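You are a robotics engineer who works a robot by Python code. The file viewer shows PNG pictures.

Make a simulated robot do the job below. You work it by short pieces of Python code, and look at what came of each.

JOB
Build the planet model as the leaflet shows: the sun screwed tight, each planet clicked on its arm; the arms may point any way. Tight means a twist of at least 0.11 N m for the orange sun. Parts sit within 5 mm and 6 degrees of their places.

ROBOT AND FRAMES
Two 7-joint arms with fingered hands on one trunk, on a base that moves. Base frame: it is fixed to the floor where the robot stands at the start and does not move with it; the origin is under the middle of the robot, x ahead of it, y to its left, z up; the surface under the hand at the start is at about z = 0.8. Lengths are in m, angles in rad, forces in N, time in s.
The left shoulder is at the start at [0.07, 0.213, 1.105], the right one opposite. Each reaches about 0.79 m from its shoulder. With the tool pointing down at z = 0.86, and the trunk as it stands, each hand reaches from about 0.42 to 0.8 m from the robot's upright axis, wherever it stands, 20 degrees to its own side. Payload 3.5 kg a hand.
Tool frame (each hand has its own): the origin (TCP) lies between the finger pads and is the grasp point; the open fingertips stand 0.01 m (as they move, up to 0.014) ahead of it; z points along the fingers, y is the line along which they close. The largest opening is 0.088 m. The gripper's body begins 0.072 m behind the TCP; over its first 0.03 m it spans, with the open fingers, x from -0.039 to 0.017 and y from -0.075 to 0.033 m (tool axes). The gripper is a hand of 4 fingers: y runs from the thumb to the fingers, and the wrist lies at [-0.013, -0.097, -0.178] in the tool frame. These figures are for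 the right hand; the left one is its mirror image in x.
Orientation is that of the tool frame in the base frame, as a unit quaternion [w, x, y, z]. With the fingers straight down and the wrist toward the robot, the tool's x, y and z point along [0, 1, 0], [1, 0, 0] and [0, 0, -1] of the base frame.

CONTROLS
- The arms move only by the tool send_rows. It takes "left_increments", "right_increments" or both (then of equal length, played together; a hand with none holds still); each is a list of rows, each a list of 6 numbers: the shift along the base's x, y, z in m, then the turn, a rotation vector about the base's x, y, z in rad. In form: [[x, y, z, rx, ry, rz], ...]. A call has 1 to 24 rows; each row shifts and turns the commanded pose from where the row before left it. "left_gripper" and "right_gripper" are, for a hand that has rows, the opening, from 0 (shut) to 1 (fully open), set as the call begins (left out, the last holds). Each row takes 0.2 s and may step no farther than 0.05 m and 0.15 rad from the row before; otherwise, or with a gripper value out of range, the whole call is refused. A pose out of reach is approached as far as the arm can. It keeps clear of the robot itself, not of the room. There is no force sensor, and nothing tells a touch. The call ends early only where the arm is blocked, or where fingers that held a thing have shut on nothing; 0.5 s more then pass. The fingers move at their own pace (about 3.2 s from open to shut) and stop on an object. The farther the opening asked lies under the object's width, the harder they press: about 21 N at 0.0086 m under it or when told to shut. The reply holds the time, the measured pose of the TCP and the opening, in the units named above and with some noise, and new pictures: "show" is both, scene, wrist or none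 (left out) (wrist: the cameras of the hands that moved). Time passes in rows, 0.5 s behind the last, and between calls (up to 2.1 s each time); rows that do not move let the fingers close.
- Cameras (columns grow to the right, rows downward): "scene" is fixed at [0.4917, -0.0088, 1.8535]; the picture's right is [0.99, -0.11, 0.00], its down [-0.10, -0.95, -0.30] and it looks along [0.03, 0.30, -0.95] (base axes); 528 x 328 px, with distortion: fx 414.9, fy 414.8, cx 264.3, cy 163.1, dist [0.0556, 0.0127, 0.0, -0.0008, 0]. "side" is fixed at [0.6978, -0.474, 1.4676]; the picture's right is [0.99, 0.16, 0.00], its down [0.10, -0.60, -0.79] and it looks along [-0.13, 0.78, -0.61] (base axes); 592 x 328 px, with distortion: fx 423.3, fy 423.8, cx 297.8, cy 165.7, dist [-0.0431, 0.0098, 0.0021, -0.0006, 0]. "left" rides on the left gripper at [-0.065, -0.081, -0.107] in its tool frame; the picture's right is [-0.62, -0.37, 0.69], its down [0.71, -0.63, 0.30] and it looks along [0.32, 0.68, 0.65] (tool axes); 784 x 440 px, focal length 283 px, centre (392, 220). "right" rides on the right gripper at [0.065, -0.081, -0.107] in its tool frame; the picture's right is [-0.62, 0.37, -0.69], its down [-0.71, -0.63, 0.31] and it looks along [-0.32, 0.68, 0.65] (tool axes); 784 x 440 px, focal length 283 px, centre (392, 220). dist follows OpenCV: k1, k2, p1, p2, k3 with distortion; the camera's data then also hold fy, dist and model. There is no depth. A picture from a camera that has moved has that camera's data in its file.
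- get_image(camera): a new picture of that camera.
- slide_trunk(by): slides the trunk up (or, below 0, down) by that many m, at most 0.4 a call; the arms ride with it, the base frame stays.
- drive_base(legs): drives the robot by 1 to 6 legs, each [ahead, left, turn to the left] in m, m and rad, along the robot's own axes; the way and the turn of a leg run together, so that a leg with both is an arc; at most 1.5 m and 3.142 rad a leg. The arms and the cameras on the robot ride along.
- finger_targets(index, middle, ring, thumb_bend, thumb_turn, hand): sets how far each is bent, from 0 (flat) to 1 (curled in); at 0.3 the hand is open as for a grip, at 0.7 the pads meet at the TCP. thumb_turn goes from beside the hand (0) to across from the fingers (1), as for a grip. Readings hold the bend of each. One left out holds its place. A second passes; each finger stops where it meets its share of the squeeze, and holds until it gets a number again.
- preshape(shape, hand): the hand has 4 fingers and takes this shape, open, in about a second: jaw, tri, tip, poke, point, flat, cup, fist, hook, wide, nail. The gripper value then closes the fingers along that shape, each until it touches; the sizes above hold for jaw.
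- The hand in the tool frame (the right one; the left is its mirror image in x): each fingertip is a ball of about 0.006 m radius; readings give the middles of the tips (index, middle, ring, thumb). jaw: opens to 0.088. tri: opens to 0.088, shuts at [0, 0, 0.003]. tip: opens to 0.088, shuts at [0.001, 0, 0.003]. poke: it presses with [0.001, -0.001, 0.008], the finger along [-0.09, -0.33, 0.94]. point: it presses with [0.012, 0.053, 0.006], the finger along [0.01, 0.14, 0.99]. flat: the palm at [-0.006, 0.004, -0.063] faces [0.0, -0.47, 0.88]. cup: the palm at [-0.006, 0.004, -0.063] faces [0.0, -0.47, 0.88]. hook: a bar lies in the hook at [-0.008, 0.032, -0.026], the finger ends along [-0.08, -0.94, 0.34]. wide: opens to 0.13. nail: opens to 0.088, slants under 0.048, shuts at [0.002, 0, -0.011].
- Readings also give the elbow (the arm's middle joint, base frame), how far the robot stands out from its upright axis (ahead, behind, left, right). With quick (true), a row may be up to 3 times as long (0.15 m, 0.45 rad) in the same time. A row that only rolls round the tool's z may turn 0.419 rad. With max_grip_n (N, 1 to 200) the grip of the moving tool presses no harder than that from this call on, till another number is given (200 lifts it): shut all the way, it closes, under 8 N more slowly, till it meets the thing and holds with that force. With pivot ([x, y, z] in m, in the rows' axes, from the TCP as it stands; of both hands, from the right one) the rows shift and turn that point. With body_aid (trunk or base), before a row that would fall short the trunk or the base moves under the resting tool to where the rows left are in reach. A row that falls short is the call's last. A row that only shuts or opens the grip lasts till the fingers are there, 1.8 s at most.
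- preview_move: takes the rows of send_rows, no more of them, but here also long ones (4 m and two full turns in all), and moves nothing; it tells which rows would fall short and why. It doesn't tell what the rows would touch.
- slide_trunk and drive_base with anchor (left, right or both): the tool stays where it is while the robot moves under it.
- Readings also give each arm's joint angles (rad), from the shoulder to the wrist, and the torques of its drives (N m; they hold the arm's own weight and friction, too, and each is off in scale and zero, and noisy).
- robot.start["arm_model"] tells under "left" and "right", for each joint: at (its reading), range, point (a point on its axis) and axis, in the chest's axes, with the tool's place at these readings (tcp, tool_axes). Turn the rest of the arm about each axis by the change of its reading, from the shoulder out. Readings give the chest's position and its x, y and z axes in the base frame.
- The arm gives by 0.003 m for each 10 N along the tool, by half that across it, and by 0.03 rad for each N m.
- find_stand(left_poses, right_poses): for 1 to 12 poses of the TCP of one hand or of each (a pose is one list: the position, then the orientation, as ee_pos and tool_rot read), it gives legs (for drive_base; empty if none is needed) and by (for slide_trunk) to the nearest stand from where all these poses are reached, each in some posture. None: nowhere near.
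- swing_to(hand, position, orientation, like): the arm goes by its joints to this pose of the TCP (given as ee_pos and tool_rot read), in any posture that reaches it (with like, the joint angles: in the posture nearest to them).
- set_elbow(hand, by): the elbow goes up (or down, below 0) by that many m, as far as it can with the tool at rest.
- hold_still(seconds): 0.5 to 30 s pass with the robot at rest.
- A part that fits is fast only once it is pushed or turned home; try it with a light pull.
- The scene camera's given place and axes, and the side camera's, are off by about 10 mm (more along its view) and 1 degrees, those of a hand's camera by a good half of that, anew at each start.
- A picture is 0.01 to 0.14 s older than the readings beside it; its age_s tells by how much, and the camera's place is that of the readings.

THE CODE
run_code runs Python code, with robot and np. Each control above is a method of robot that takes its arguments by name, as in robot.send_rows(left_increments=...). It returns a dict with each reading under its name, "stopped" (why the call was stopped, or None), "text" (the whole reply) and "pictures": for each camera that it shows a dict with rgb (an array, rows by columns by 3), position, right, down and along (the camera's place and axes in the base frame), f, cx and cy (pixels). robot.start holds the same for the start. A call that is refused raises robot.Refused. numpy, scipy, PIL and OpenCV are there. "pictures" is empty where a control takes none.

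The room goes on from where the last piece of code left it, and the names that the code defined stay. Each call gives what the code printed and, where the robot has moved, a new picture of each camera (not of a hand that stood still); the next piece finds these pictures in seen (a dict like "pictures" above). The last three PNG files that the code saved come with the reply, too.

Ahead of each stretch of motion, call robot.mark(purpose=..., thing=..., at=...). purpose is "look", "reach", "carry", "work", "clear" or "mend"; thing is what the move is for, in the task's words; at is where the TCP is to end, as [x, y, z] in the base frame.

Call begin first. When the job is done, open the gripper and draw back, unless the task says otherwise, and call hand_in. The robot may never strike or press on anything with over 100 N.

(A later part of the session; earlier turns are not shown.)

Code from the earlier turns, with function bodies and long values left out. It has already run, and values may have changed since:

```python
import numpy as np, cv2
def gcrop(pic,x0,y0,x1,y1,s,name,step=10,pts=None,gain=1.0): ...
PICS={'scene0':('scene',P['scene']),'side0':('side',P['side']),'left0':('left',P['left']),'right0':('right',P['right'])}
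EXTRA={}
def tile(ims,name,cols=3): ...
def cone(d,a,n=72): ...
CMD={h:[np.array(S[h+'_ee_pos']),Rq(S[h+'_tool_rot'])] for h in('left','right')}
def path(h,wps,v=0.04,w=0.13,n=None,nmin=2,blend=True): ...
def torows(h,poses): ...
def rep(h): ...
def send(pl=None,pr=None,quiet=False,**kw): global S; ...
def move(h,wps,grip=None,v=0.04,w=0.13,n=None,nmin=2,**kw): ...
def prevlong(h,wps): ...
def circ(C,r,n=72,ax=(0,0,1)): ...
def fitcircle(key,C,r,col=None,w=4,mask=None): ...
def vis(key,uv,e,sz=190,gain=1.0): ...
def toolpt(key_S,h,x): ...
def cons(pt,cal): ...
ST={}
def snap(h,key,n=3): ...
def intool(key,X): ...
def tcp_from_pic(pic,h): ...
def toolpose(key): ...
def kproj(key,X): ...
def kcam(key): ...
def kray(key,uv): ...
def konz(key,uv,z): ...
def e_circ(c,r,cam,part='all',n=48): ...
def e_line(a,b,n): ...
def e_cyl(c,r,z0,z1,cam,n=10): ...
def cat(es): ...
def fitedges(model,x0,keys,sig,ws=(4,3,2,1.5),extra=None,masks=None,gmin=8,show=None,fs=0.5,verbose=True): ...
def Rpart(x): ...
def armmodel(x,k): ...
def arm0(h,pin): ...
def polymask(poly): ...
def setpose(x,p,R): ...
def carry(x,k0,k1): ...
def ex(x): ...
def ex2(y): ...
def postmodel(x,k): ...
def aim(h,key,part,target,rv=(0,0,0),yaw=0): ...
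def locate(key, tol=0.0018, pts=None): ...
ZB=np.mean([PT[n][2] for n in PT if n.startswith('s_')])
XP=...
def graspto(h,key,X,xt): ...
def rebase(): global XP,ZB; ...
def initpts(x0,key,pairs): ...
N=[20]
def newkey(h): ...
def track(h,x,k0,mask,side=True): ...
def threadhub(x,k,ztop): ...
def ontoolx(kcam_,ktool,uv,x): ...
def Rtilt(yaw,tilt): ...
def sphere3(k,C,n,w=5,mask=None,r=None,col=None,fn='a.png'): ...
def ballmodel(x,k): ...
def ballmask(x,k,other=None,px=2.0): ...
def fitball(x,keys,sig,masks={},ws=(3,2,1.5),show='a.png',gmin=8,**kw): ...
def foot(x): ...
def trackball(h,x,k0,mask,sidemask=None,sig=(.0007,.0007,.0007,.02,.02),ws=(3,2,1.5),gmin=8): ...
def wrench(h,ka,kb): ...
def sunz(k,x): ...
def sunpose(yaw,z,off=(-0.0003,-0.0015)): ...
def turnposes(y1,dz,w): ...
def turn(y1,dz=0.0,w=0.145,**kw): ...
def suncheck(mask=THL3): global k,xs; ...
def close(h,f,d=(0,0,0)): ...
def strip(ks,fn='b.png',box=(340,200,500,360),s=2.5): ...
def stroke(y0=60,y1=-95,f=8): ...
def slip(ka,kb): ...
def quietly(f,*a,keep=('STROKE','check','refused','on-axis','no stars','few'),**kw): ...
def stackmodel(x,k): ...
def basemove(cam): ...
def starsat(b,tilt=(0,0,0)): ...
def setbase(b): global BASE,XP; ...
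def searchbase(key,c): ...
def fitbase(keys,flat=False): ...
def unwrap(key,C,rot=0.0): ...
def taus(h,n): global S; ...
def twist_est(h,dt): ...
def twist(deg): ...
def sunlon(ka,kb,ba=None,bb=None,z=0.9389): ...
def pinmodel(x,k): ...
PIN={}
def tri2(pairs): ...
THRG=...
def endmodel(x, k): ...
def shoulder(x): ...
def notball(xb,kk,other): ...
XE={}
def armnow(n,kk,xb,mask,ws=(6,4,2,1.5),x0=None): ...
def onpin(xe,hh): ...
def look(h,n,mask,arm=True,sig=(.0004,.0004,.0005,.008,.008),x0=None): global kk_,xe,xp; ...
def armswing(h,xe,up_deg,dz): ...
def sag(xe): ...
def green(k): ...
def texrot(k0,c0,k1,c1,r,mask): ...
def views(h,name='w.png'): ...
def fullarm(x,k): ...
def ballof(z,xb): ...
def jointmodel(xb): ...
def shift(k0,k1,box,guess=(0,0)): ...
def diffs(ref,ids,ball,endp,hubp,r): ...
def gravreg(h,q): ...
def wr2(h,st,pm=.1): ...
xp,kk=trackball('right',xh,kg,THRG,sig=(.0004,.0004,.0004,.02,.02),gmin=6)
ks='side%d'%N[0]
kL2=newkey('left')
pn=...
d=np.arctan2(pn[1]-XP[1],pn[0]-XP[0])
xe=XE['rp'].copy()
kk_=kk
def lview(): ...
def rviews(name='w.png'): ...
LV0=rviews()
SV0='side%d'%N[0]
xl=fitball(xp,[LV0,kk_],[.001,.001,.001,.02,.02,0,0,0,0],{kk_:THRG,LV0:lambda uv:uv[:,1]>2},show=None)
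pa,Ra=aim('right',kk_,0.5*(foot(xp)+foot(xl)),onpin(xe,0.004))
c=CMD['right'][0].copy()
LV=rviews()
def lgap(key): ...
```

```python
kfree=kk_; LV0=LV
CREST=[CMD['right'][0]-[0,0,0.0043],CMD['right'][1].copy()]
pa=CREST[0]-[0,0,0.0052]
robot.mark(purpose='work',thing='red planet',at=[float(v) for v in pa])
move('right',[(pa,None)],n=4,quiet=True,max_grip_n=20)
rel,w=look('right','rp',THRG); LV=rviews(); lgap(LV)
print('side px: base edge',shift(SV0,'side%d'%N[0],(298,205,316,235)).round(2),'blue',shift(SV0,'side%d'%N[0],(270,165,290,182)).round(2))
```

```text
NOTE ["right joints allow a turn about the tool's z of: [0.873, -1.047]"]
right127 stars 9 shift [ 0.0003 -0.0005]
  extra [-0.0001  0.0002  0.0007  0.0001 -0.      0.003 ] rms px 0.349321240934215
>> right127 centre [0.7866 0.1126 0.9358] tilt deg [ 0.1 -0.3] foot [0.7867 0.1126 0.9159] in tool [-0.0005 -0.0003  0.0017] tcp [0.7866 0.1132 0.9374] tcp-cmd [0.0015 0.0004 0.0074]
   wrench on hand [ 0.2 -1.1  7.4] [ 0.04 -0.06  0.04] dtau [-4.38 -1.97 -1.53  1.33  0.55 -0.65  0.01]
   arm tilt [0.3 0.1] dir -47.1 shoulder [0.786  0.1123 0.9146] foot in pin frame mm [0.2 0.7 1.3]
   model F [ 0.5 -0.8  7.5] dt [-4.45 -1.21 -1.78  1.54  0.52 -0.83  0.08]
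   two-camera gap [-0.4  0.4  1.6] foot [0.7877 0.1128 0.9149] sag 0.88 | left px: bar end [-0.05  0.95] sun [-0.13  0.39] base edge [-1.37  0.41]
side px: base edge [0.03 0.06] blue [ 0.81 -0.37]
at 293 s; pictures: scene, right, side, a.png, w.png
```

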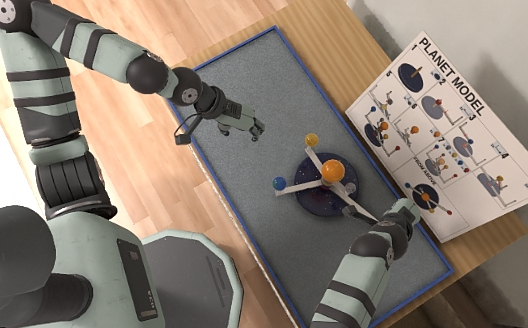

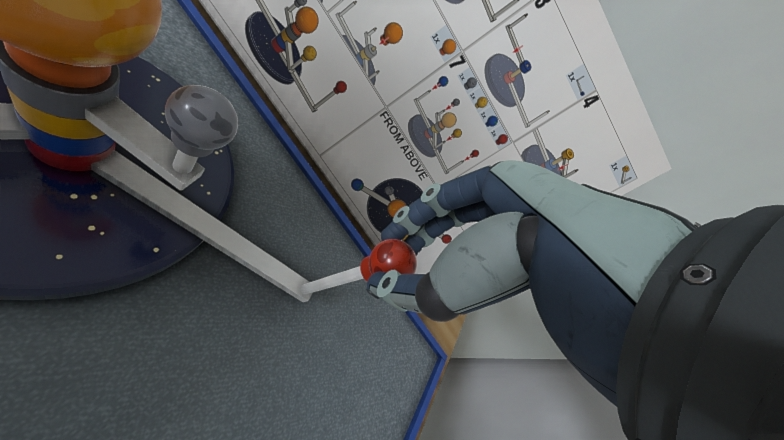

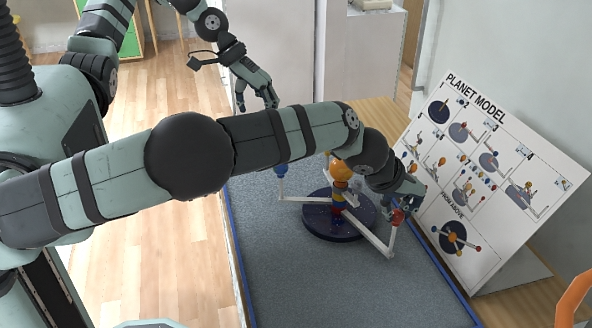

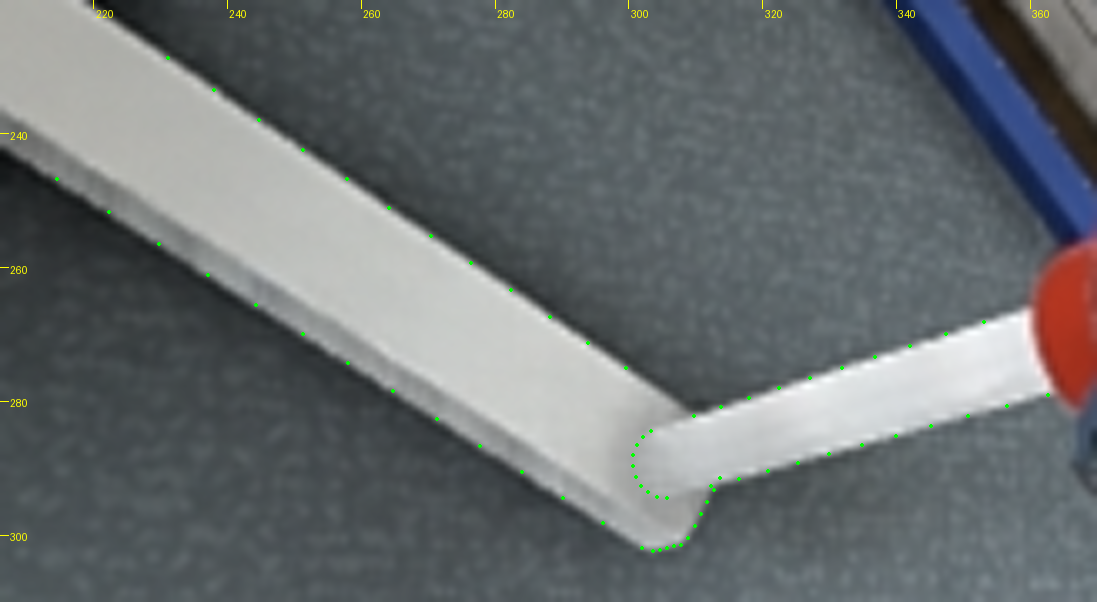

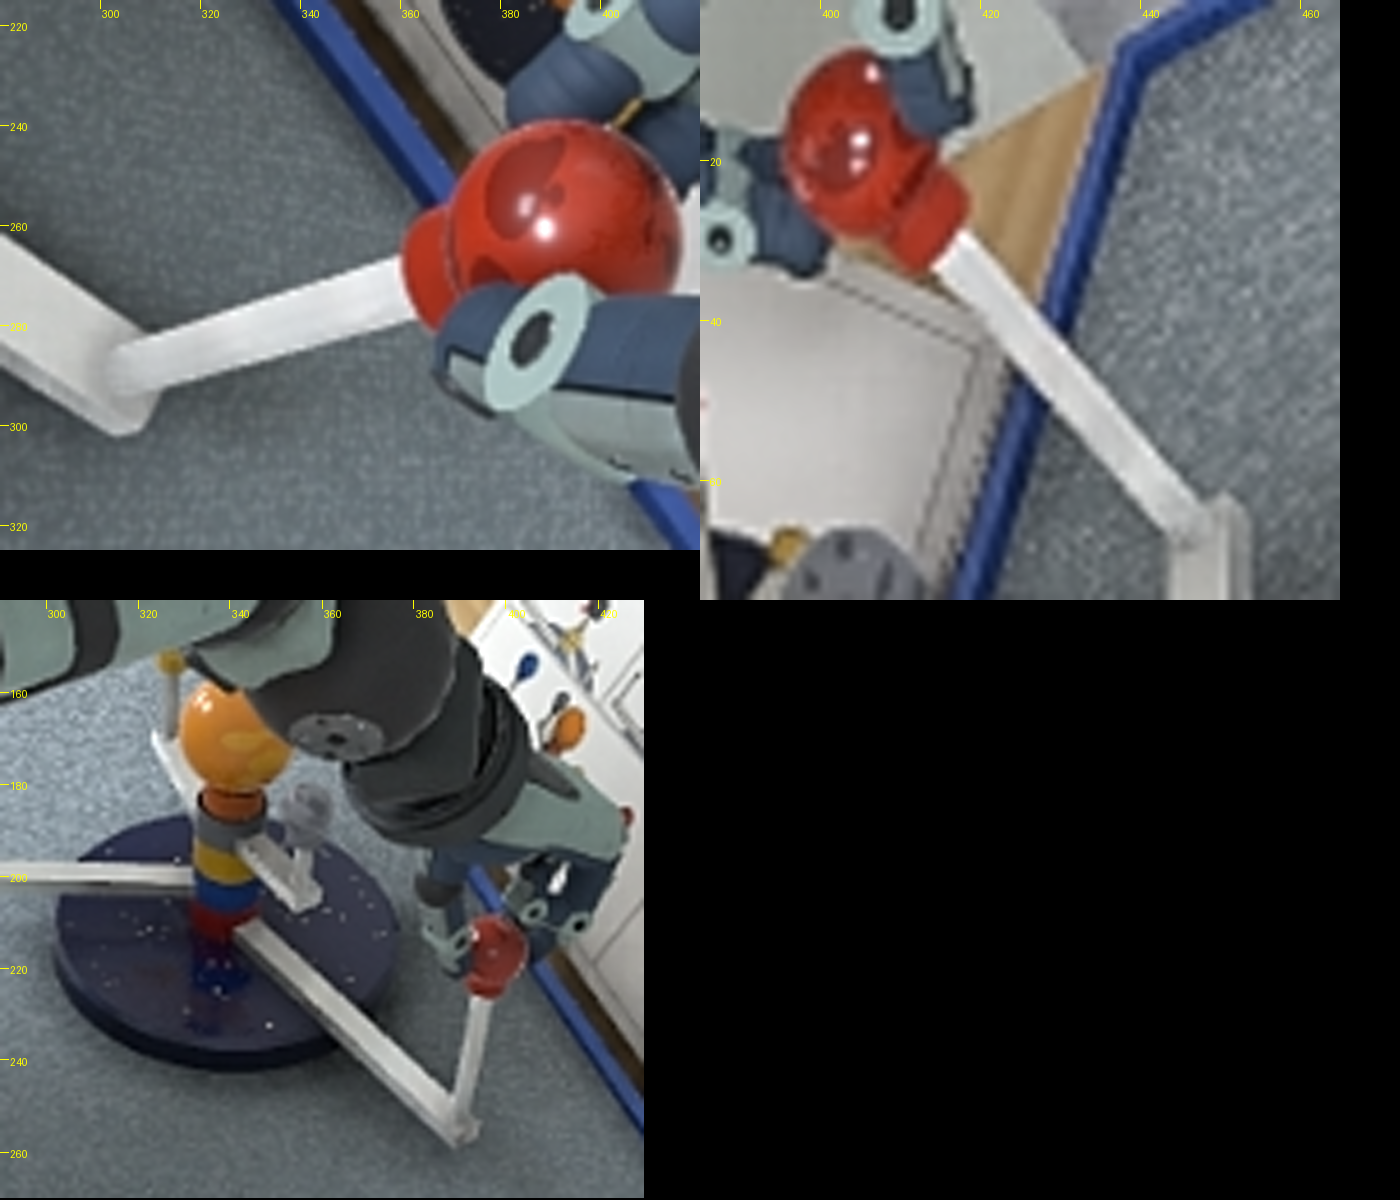

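```python
def tipcheck():
    ks='side%d'%N[0]
    print('left: leaflet',shift(LV0,LV,(290,60,350,150)).round(2),'mat',shift(LV0,LV,(480,220,540,280)).round(2),'stars',shift(LV0,LV,(428,185,485,208)).round(2),'rim',shift(LV0,LV,(405,190,505,225)).round(2),'sun',shift(LV0,LV,(370,84,424,140)).round(2))
    print('side: stars',shift(SV0,ks,(312,207,328,220)).round(2),'stars right',shift(SV0,ks,(360,198,376,218)).round(2),'far rim',shift(SV0,ks,(312,184,328,194)).round(2),'sun',shift(SV0,ks,(327,168,350,186)).round(2))
tipcheck()
tile([gcrop(PICS[q][1],350,60,550,230,4,None,20,None,1.3) for q in (LV0,LV)],'t.png',2)
```

```text
left: leaflet [0.07 0.39] mat [-0.44  0.09] stars [-0.27  0.17] rim [-0.54  0.16] sun [-0.13  0.39]
side: stars [-0.06  0.07] stars right [0.04 0.02] far rim [-0.01  0.01] sun [-0.    0.02]
at 293 s; pictures: t.png
```

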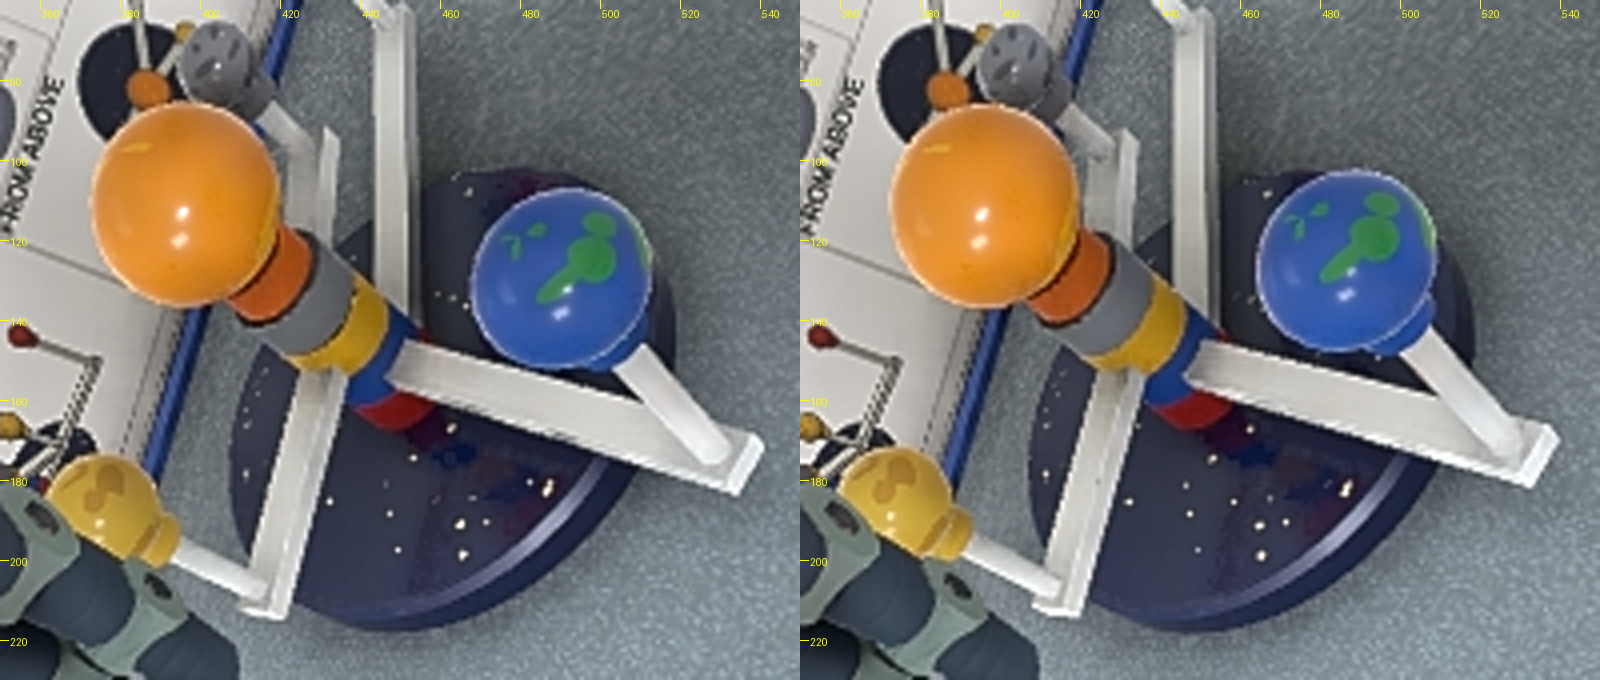

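```python
u=np.array([np.cos(xe[5]),np.sin(xe[5]),0])
pa=CMD['right'][0]-0.0005*u+[0,0,-0.0033]
move('right',[(pa,None)],n=2,quiet=True)
rel,w=look('right','rp',THRG); LV=rviews(); lgap(LV); tipcheck()
```

```text
NOTE ["right joints allow a turn about the tool's z of: [0.873, -1.047]"]
right128 stars 9 shift [ 0.0003 -0.0009]
  extra [ 0.0001  0.0002  0.001   0.001  -0.0002  0.0047] rms px 0.27138361783683657
>> right128 centre [0.787  0.1128 0.9345] tilt deg [ 0.4 -0.7] foot [0.7872 0.1129 0.9146] in tool [-0.0008 -0.0002  0.0012] tcp [0.7867 0.1136 0.9357] tcp-cmd [0.002  0.0004 0.0089]
   wrench on hand [ 1.3 -1.8 12.1] [ 0.03 -0.08  0.02] dtau [-7.29 -2.78 -2.34  2.87  0.86 -1.22  0.  ]
   arm tilt [0.7 0.5] dir -46.7 shoulder [0.7873 0.1125 0.9131] foot in pin frame mm [-0.4  0.2  1.6]
   model F [ 2.6 -0.9 11.8] dt [-7.39 -1.97 -2.75  3.1   0.82 -1.72 -0.06]
   two-camera gap [-1.  -0.2  2.1] foot [0.7876 0.1131 0.9145] sag 1.16 | left px: bar end [-0.08  1.35] sun [-0.22  0.42] base edge [-1.45  0.38]
left: leaflet [0.1  0.45] mat [-0.58  0.03] stars [-0.37  0.13] rim [-0.68  0.13] sun [-0.22  0.42]
side: stars [-0.07  0.07] stars right [0.03 0.02] far rim [-0.01 -0.01] sun [-0.02  0.05]
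at 294 s; pictures: scene, side, a.png, w.png
```

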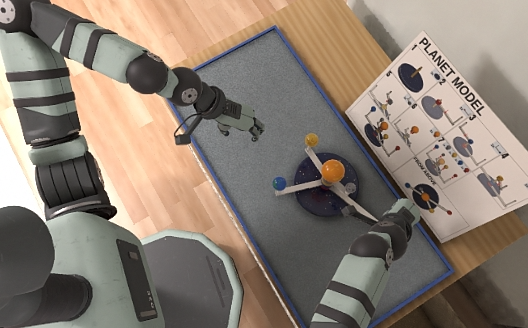

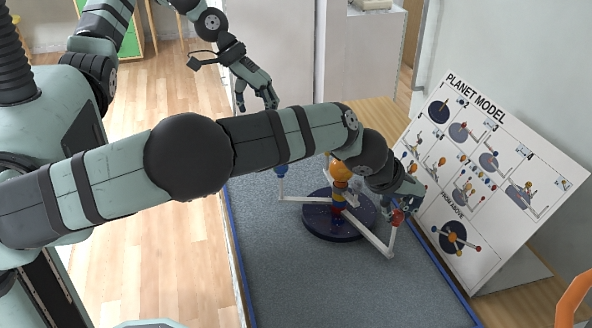

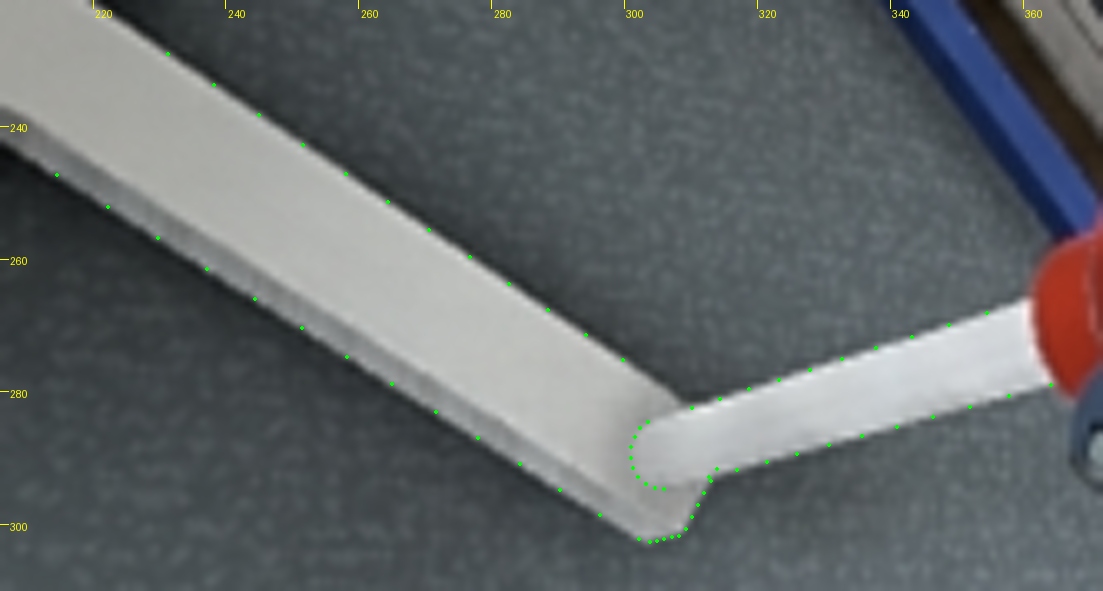

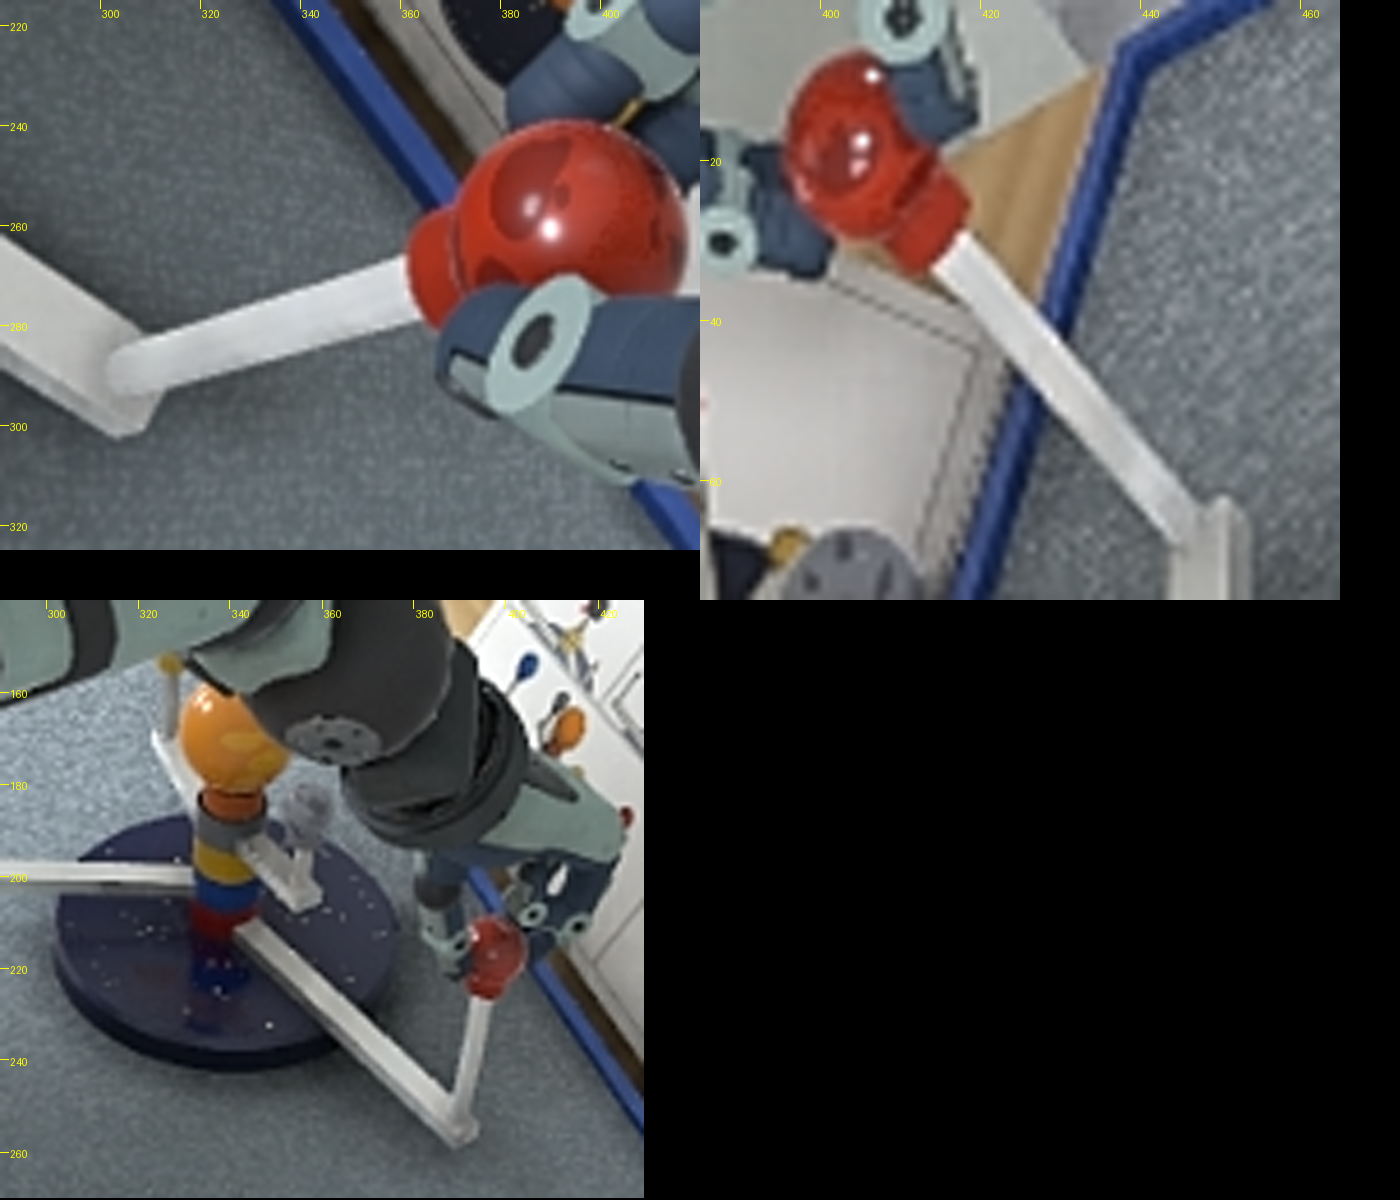

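```python
LVP=LV
pa=CREST[0]+[0,0,0.007]-0.0005*u
robot.mark(purpose='work',thing='red planet',at=[float(v) for v in pa])
move('right',[(pa,None)],n=4,quiet=True)
x0=XE['rp'].copy(); a_=x0[5]; x0[3:5]+=np.radians(0.7)*np.array([np.sin(a_),-np.cos(a_)])
rel,w=look('right','rp',THRG,x0=x0); LV=rviews(); lgap(LV); tipcheck()
def lrel():
    b=shift(LVP,LV,(405,20,421,36),(-2.5,-3)); e=shift(LVP,LV,(436,50,458,76),(-1,-2)); print('left px vs pressed: neck',b.round(2),'bar end',e.round(2))
lrel()
```

```text
NOTE ["right joints allow a turn about the tool's z of: [0.873, -1.047]"]
right129 stars 11 shift [-0.0005 -0.0003]
  extra [ 0.0006  0.0002  0.      0.0002 -0.0009  0.002 ] rms px 0.3033493500857309
>> right129 centre [0.7837 0.1138 0.9407] tilt deg [-0.1  0.1] foot [0.7837 0.1138 0.9208] in tool [-0.0002 -0.0004  0.0019] tcp [0.7839 0.1142 0.9426] tcp-cmd [-0.0008  0.0011  0.0003]
   wrench on hand [-1.   1.8 -3. ] [ 0.04 -0.07 -0.02] dtau [ 1.61  0.15 -0.22 -1.72  0.21  0.3  -0.06]
   arm tilt [-0.5 -1. ] dir -47.2 shoulder [0.7842 0.1133 0.9185] foot in pin frame mm [-0.7 -0.1  2.3]
   model F [-1.6  3.5 -4.2] dt [ 1.65  0.74 -0.2  -1.52  0.2   0.63 -0.87]
   two-camera gap [-0.2  0.2  1.5] foot [0.7837 0.1137 0.9206] sag -1.24 | left px: bar end [-0.83 -1.42] sun [ 0.09 -0.28] base edge [-0.4  -0.21]
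left: leaflet [ 0.06 -0.23] mat [-0.07 -0.33] stars [-0.11 -0.22] rim [-0.28 -0.2 ] sun [ 0.09 -0.28]
side: stars [ 0.01 -0.  ] stars right [ 0.01 -0.01] far rim [-0.02  0.02] sun [0.07 0.06]
left px vs pressed: neck [-1.25 -2.85] bar end [-0.91 -3.1 ]
at 295 s; pictures: scene, right, side, a.png, w.png
```

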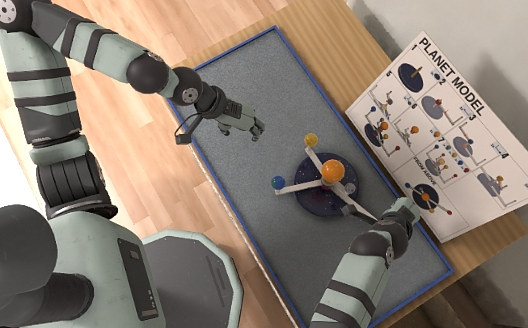

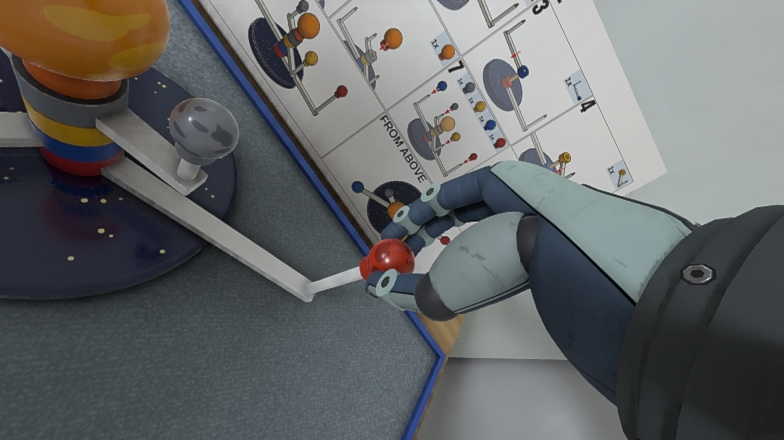

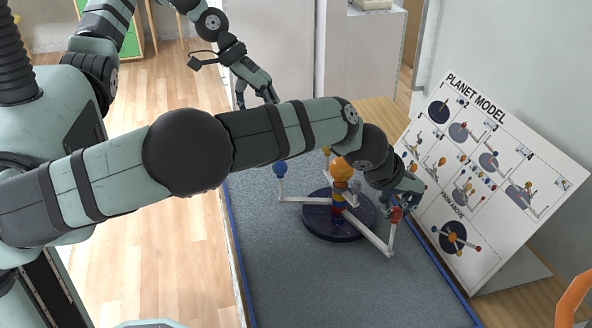

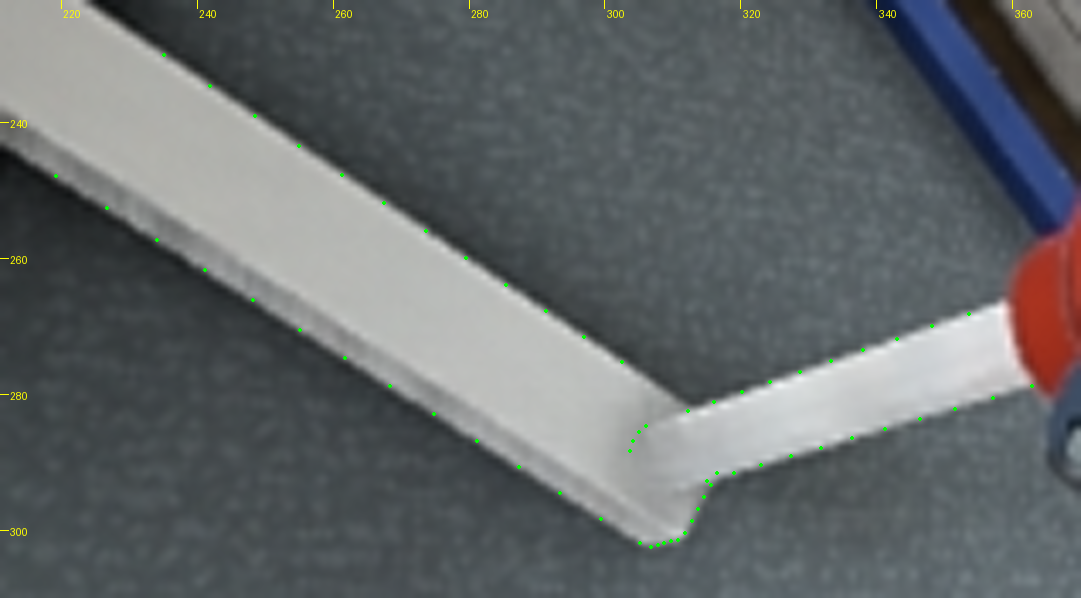

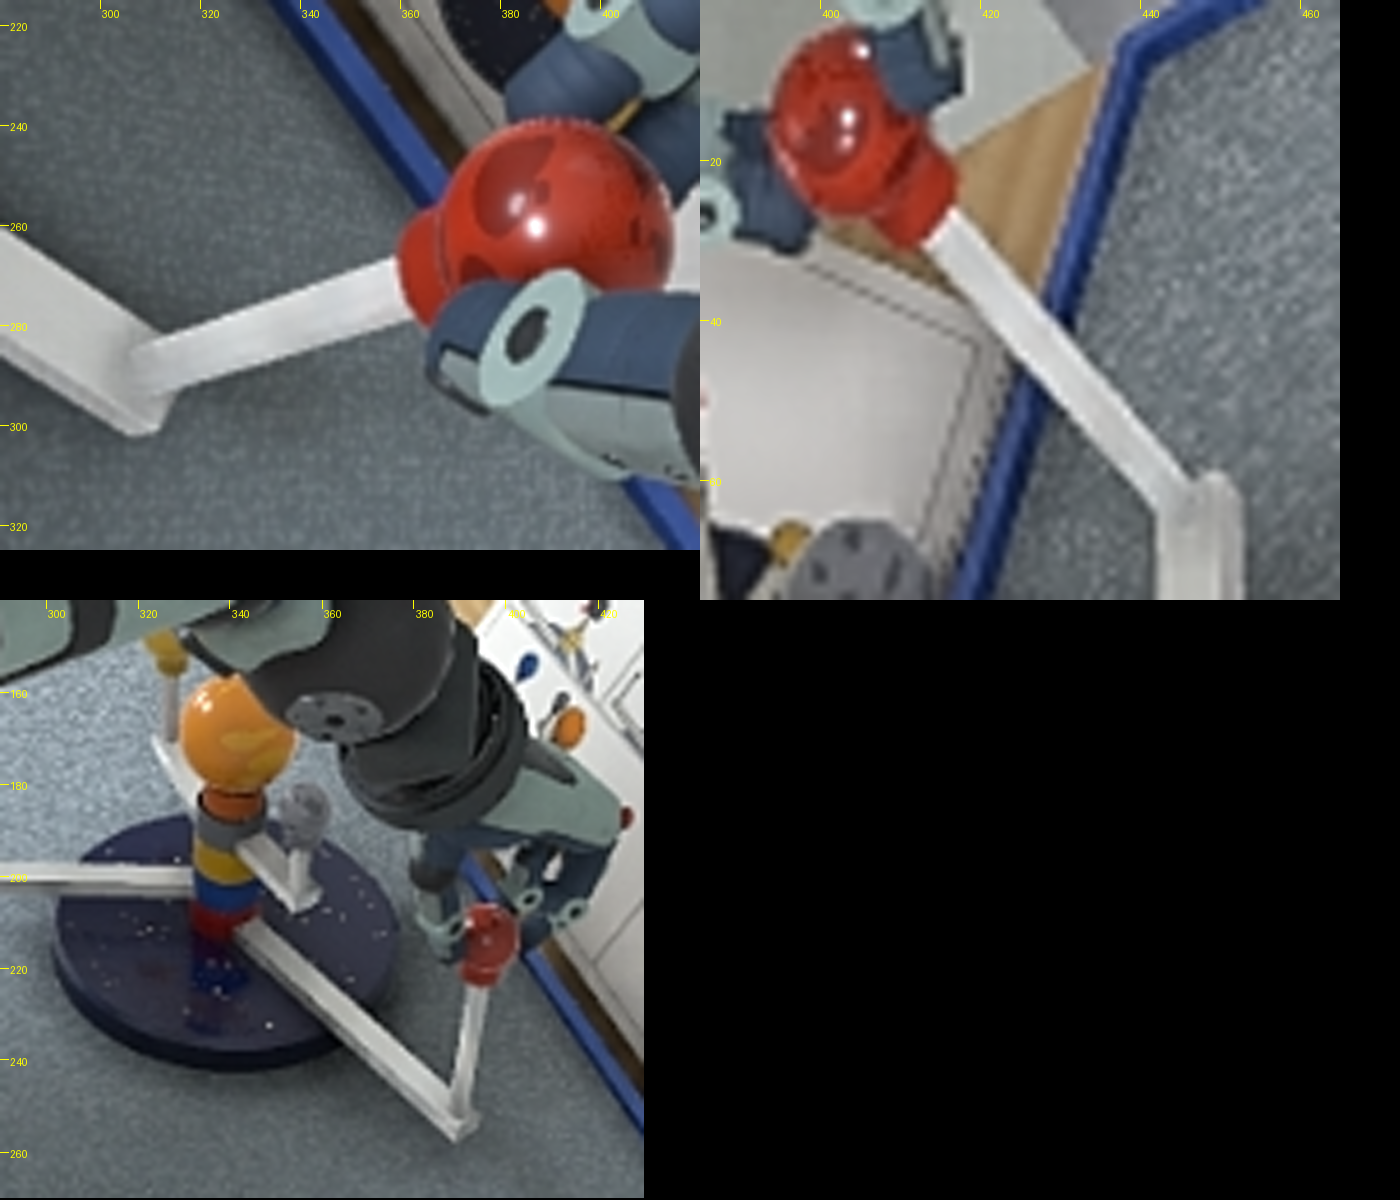

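```python
pa=CMD['right'][0]+[0,0,0.0024]
move('right',[(pa,None)],n=2,quiet=True)
rel,w=look('right','rp',THRG); LV=rviews(); lgap(LV); tipcheck(); lrel()
```

```text
NOTE ["right joints allow a turn about the tool's z of: [0.873, -1.047]"]
right130 stars 9 shift [ 0.0003 -0.0008]
  extra [ 0.0002  0.0006 -0.0001  0.0009 -0.      0.0054] rms px 0.17442239732410278
>> right130 centre [0.784  0.1153 0.9425] tilt deg [-0.1  0.1] foot [0.7839 0.1153 0.9226] in tool [ 0.0001 -0.0004  0.0022] tcp [0.7844 0.1155 0.9447] tcp-cmd [-0.0003  0.0024  0.    ]
   wrench on hand [-2.9  2.6 -3.8] [ 0.02 -0.07 -0.02] dtau [ 2.31  1.28 -0.54 -2.57  0.27  0.73 -0.07]
   arm tilt [-0.9 -1.6] dir -46.8 shoulder [0.7843 0.1148 0.9205] foot in pin frame mm [-0.5  0.2  2.2]
   model F [-4.4  4.  -4.6] dt [ 2.36  1.79 -0.56 -2.37  0.25  1.3  -1.  ]
   two-camera gap [-0.1  0.6  1.6] foot [0.7841 0.1152 0.9223] sag -1.88 | left px: bar end [-1.89 -1.77] sun [ 0.14 -0.24] base edge [-0.26 -0.13]
left: leaflet [ 0.08 -0.18] mat [ 0.08 -0.2 ] stars [ 0.01 -0.12] rim [-0.19 -0.08] sun [ 0.14 -0.24]
side: stars [ 0.01 -0.03] stars right [ 0.   -0.02] far rim [-0.02  0.02] sun [0.1  0.07]
left px vs pressed: neck [-2.7  -2.89] bar end [-1.94 -3.37]
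at 296 s; pictures: scene, side, a.png, w.png
```

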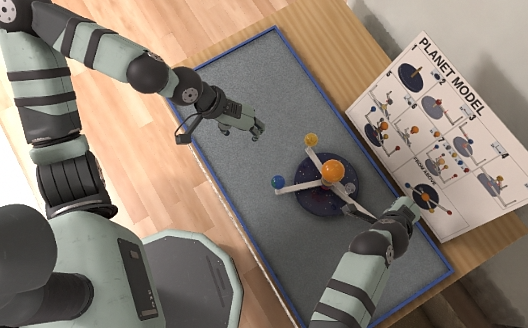

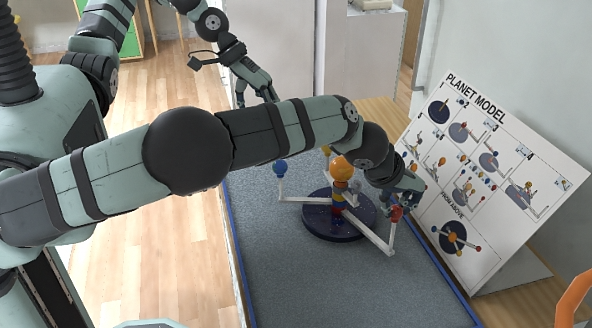

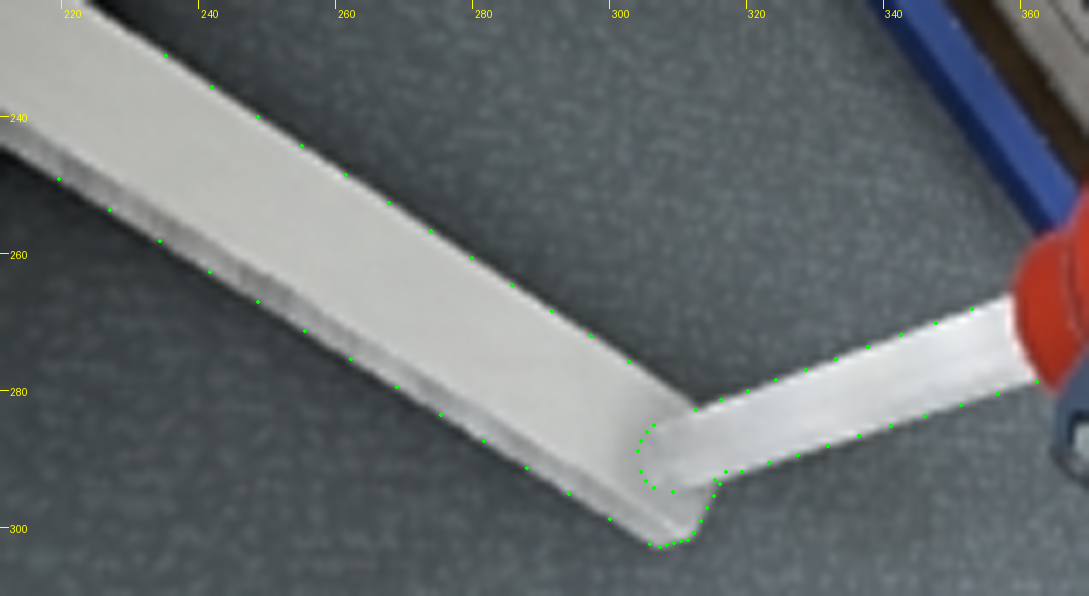

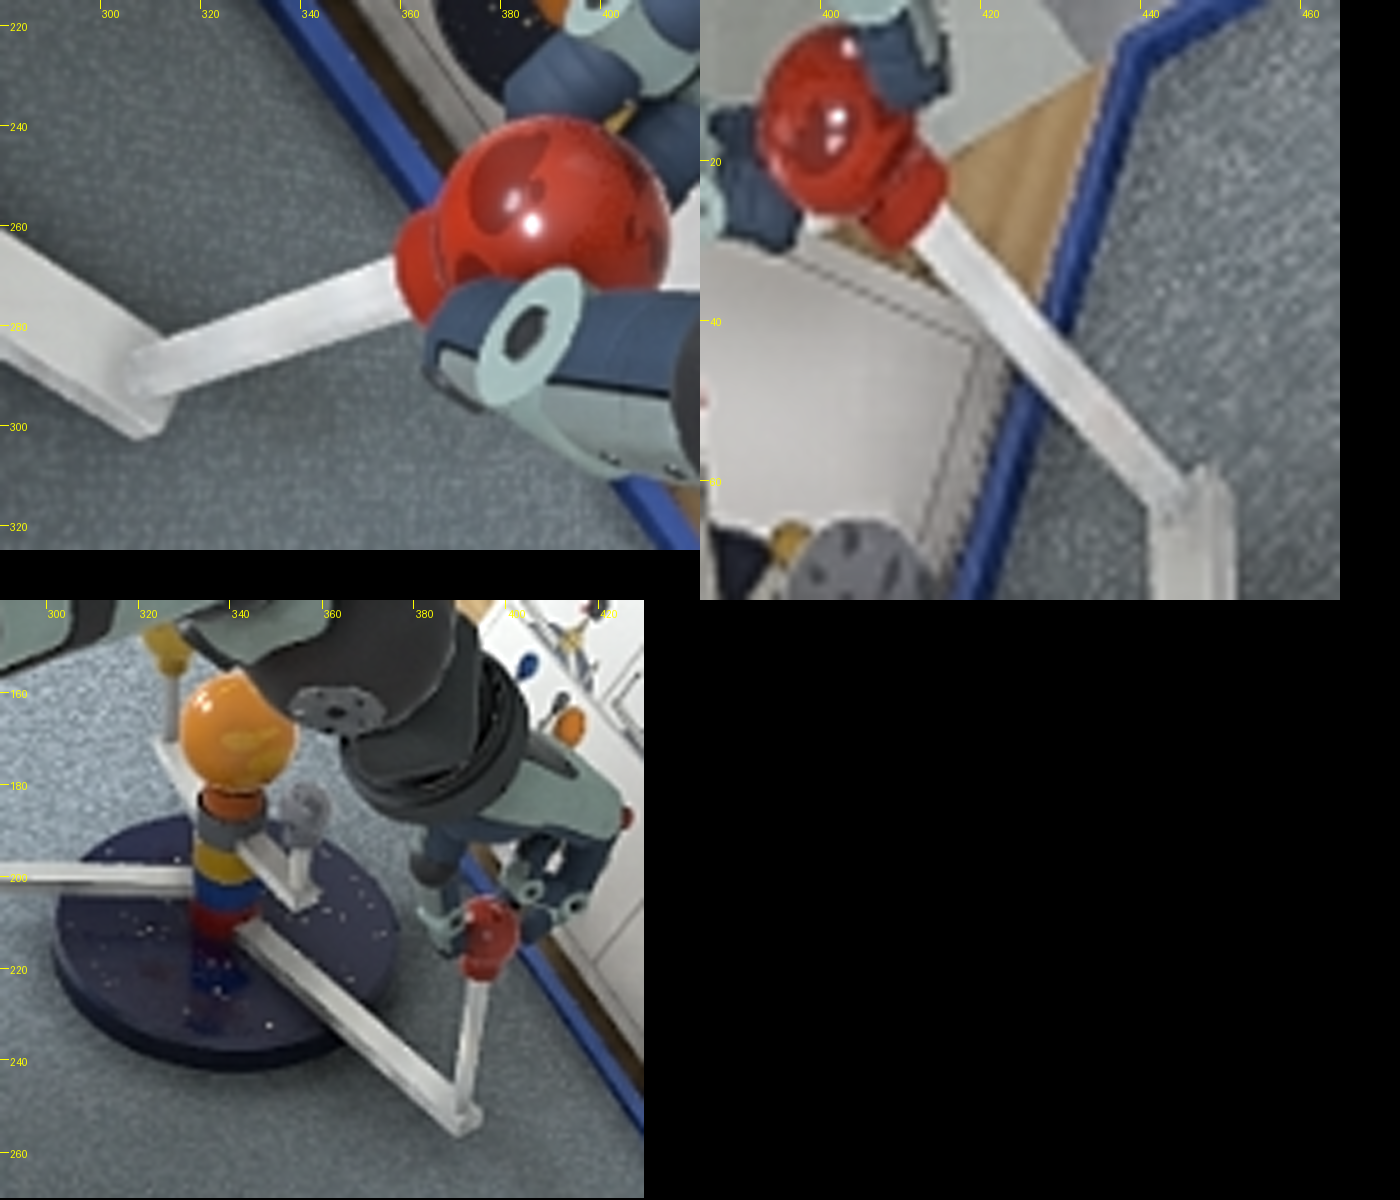

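```python
ims=[]
for k,n in [('right119','gp'),('right120','gp'),('right121','gp'),('right119','rp'),('left101','yp'),('left101','bp')]:
    u_=kproj(k,PIN[n][:3]).ravel(); ims.append(gcrop(PICS[k][1],u_[0]-18,u_[1]-16,u_[0]+18,u_[1]+16,15,None,20,None,1.5 if k[0]=='r' else 1.0))
    d_=kcam(k)-PIN[n][:3]; print(k,n,'elev',np.degrees(np.arctan2(d_[2],np.hypot(*d_[:2]))).round(1),'px/mm',np.linalg.norm(kproj(k,PIN[n][:3]+[0,0,.001]).ravel()-u_).round(2))
tile(ims,'w.png',3)
ims=[gcrop(PICS['right123'][1],235,0,345,130,6,None,20,None,1.5),gcrop(PICS['right125'][1],385,70,515,200,6,None,20,None,1.5)]
tile(ims,'l.png',2)
```

```text
right119 gp elev 3.9 px/mm 1.47
right120 gp elev 4.3 px/mm 1.45
right121 gp elev 4.2 px/mm 1.45
right119 rp elev 3.7 px/mm 1.24
left101 yp elev 6.9 px/mm 1.62
left101 bp elev 11.7 px/mm 2.71
at 296 s; pictures: w.png, l.png
```

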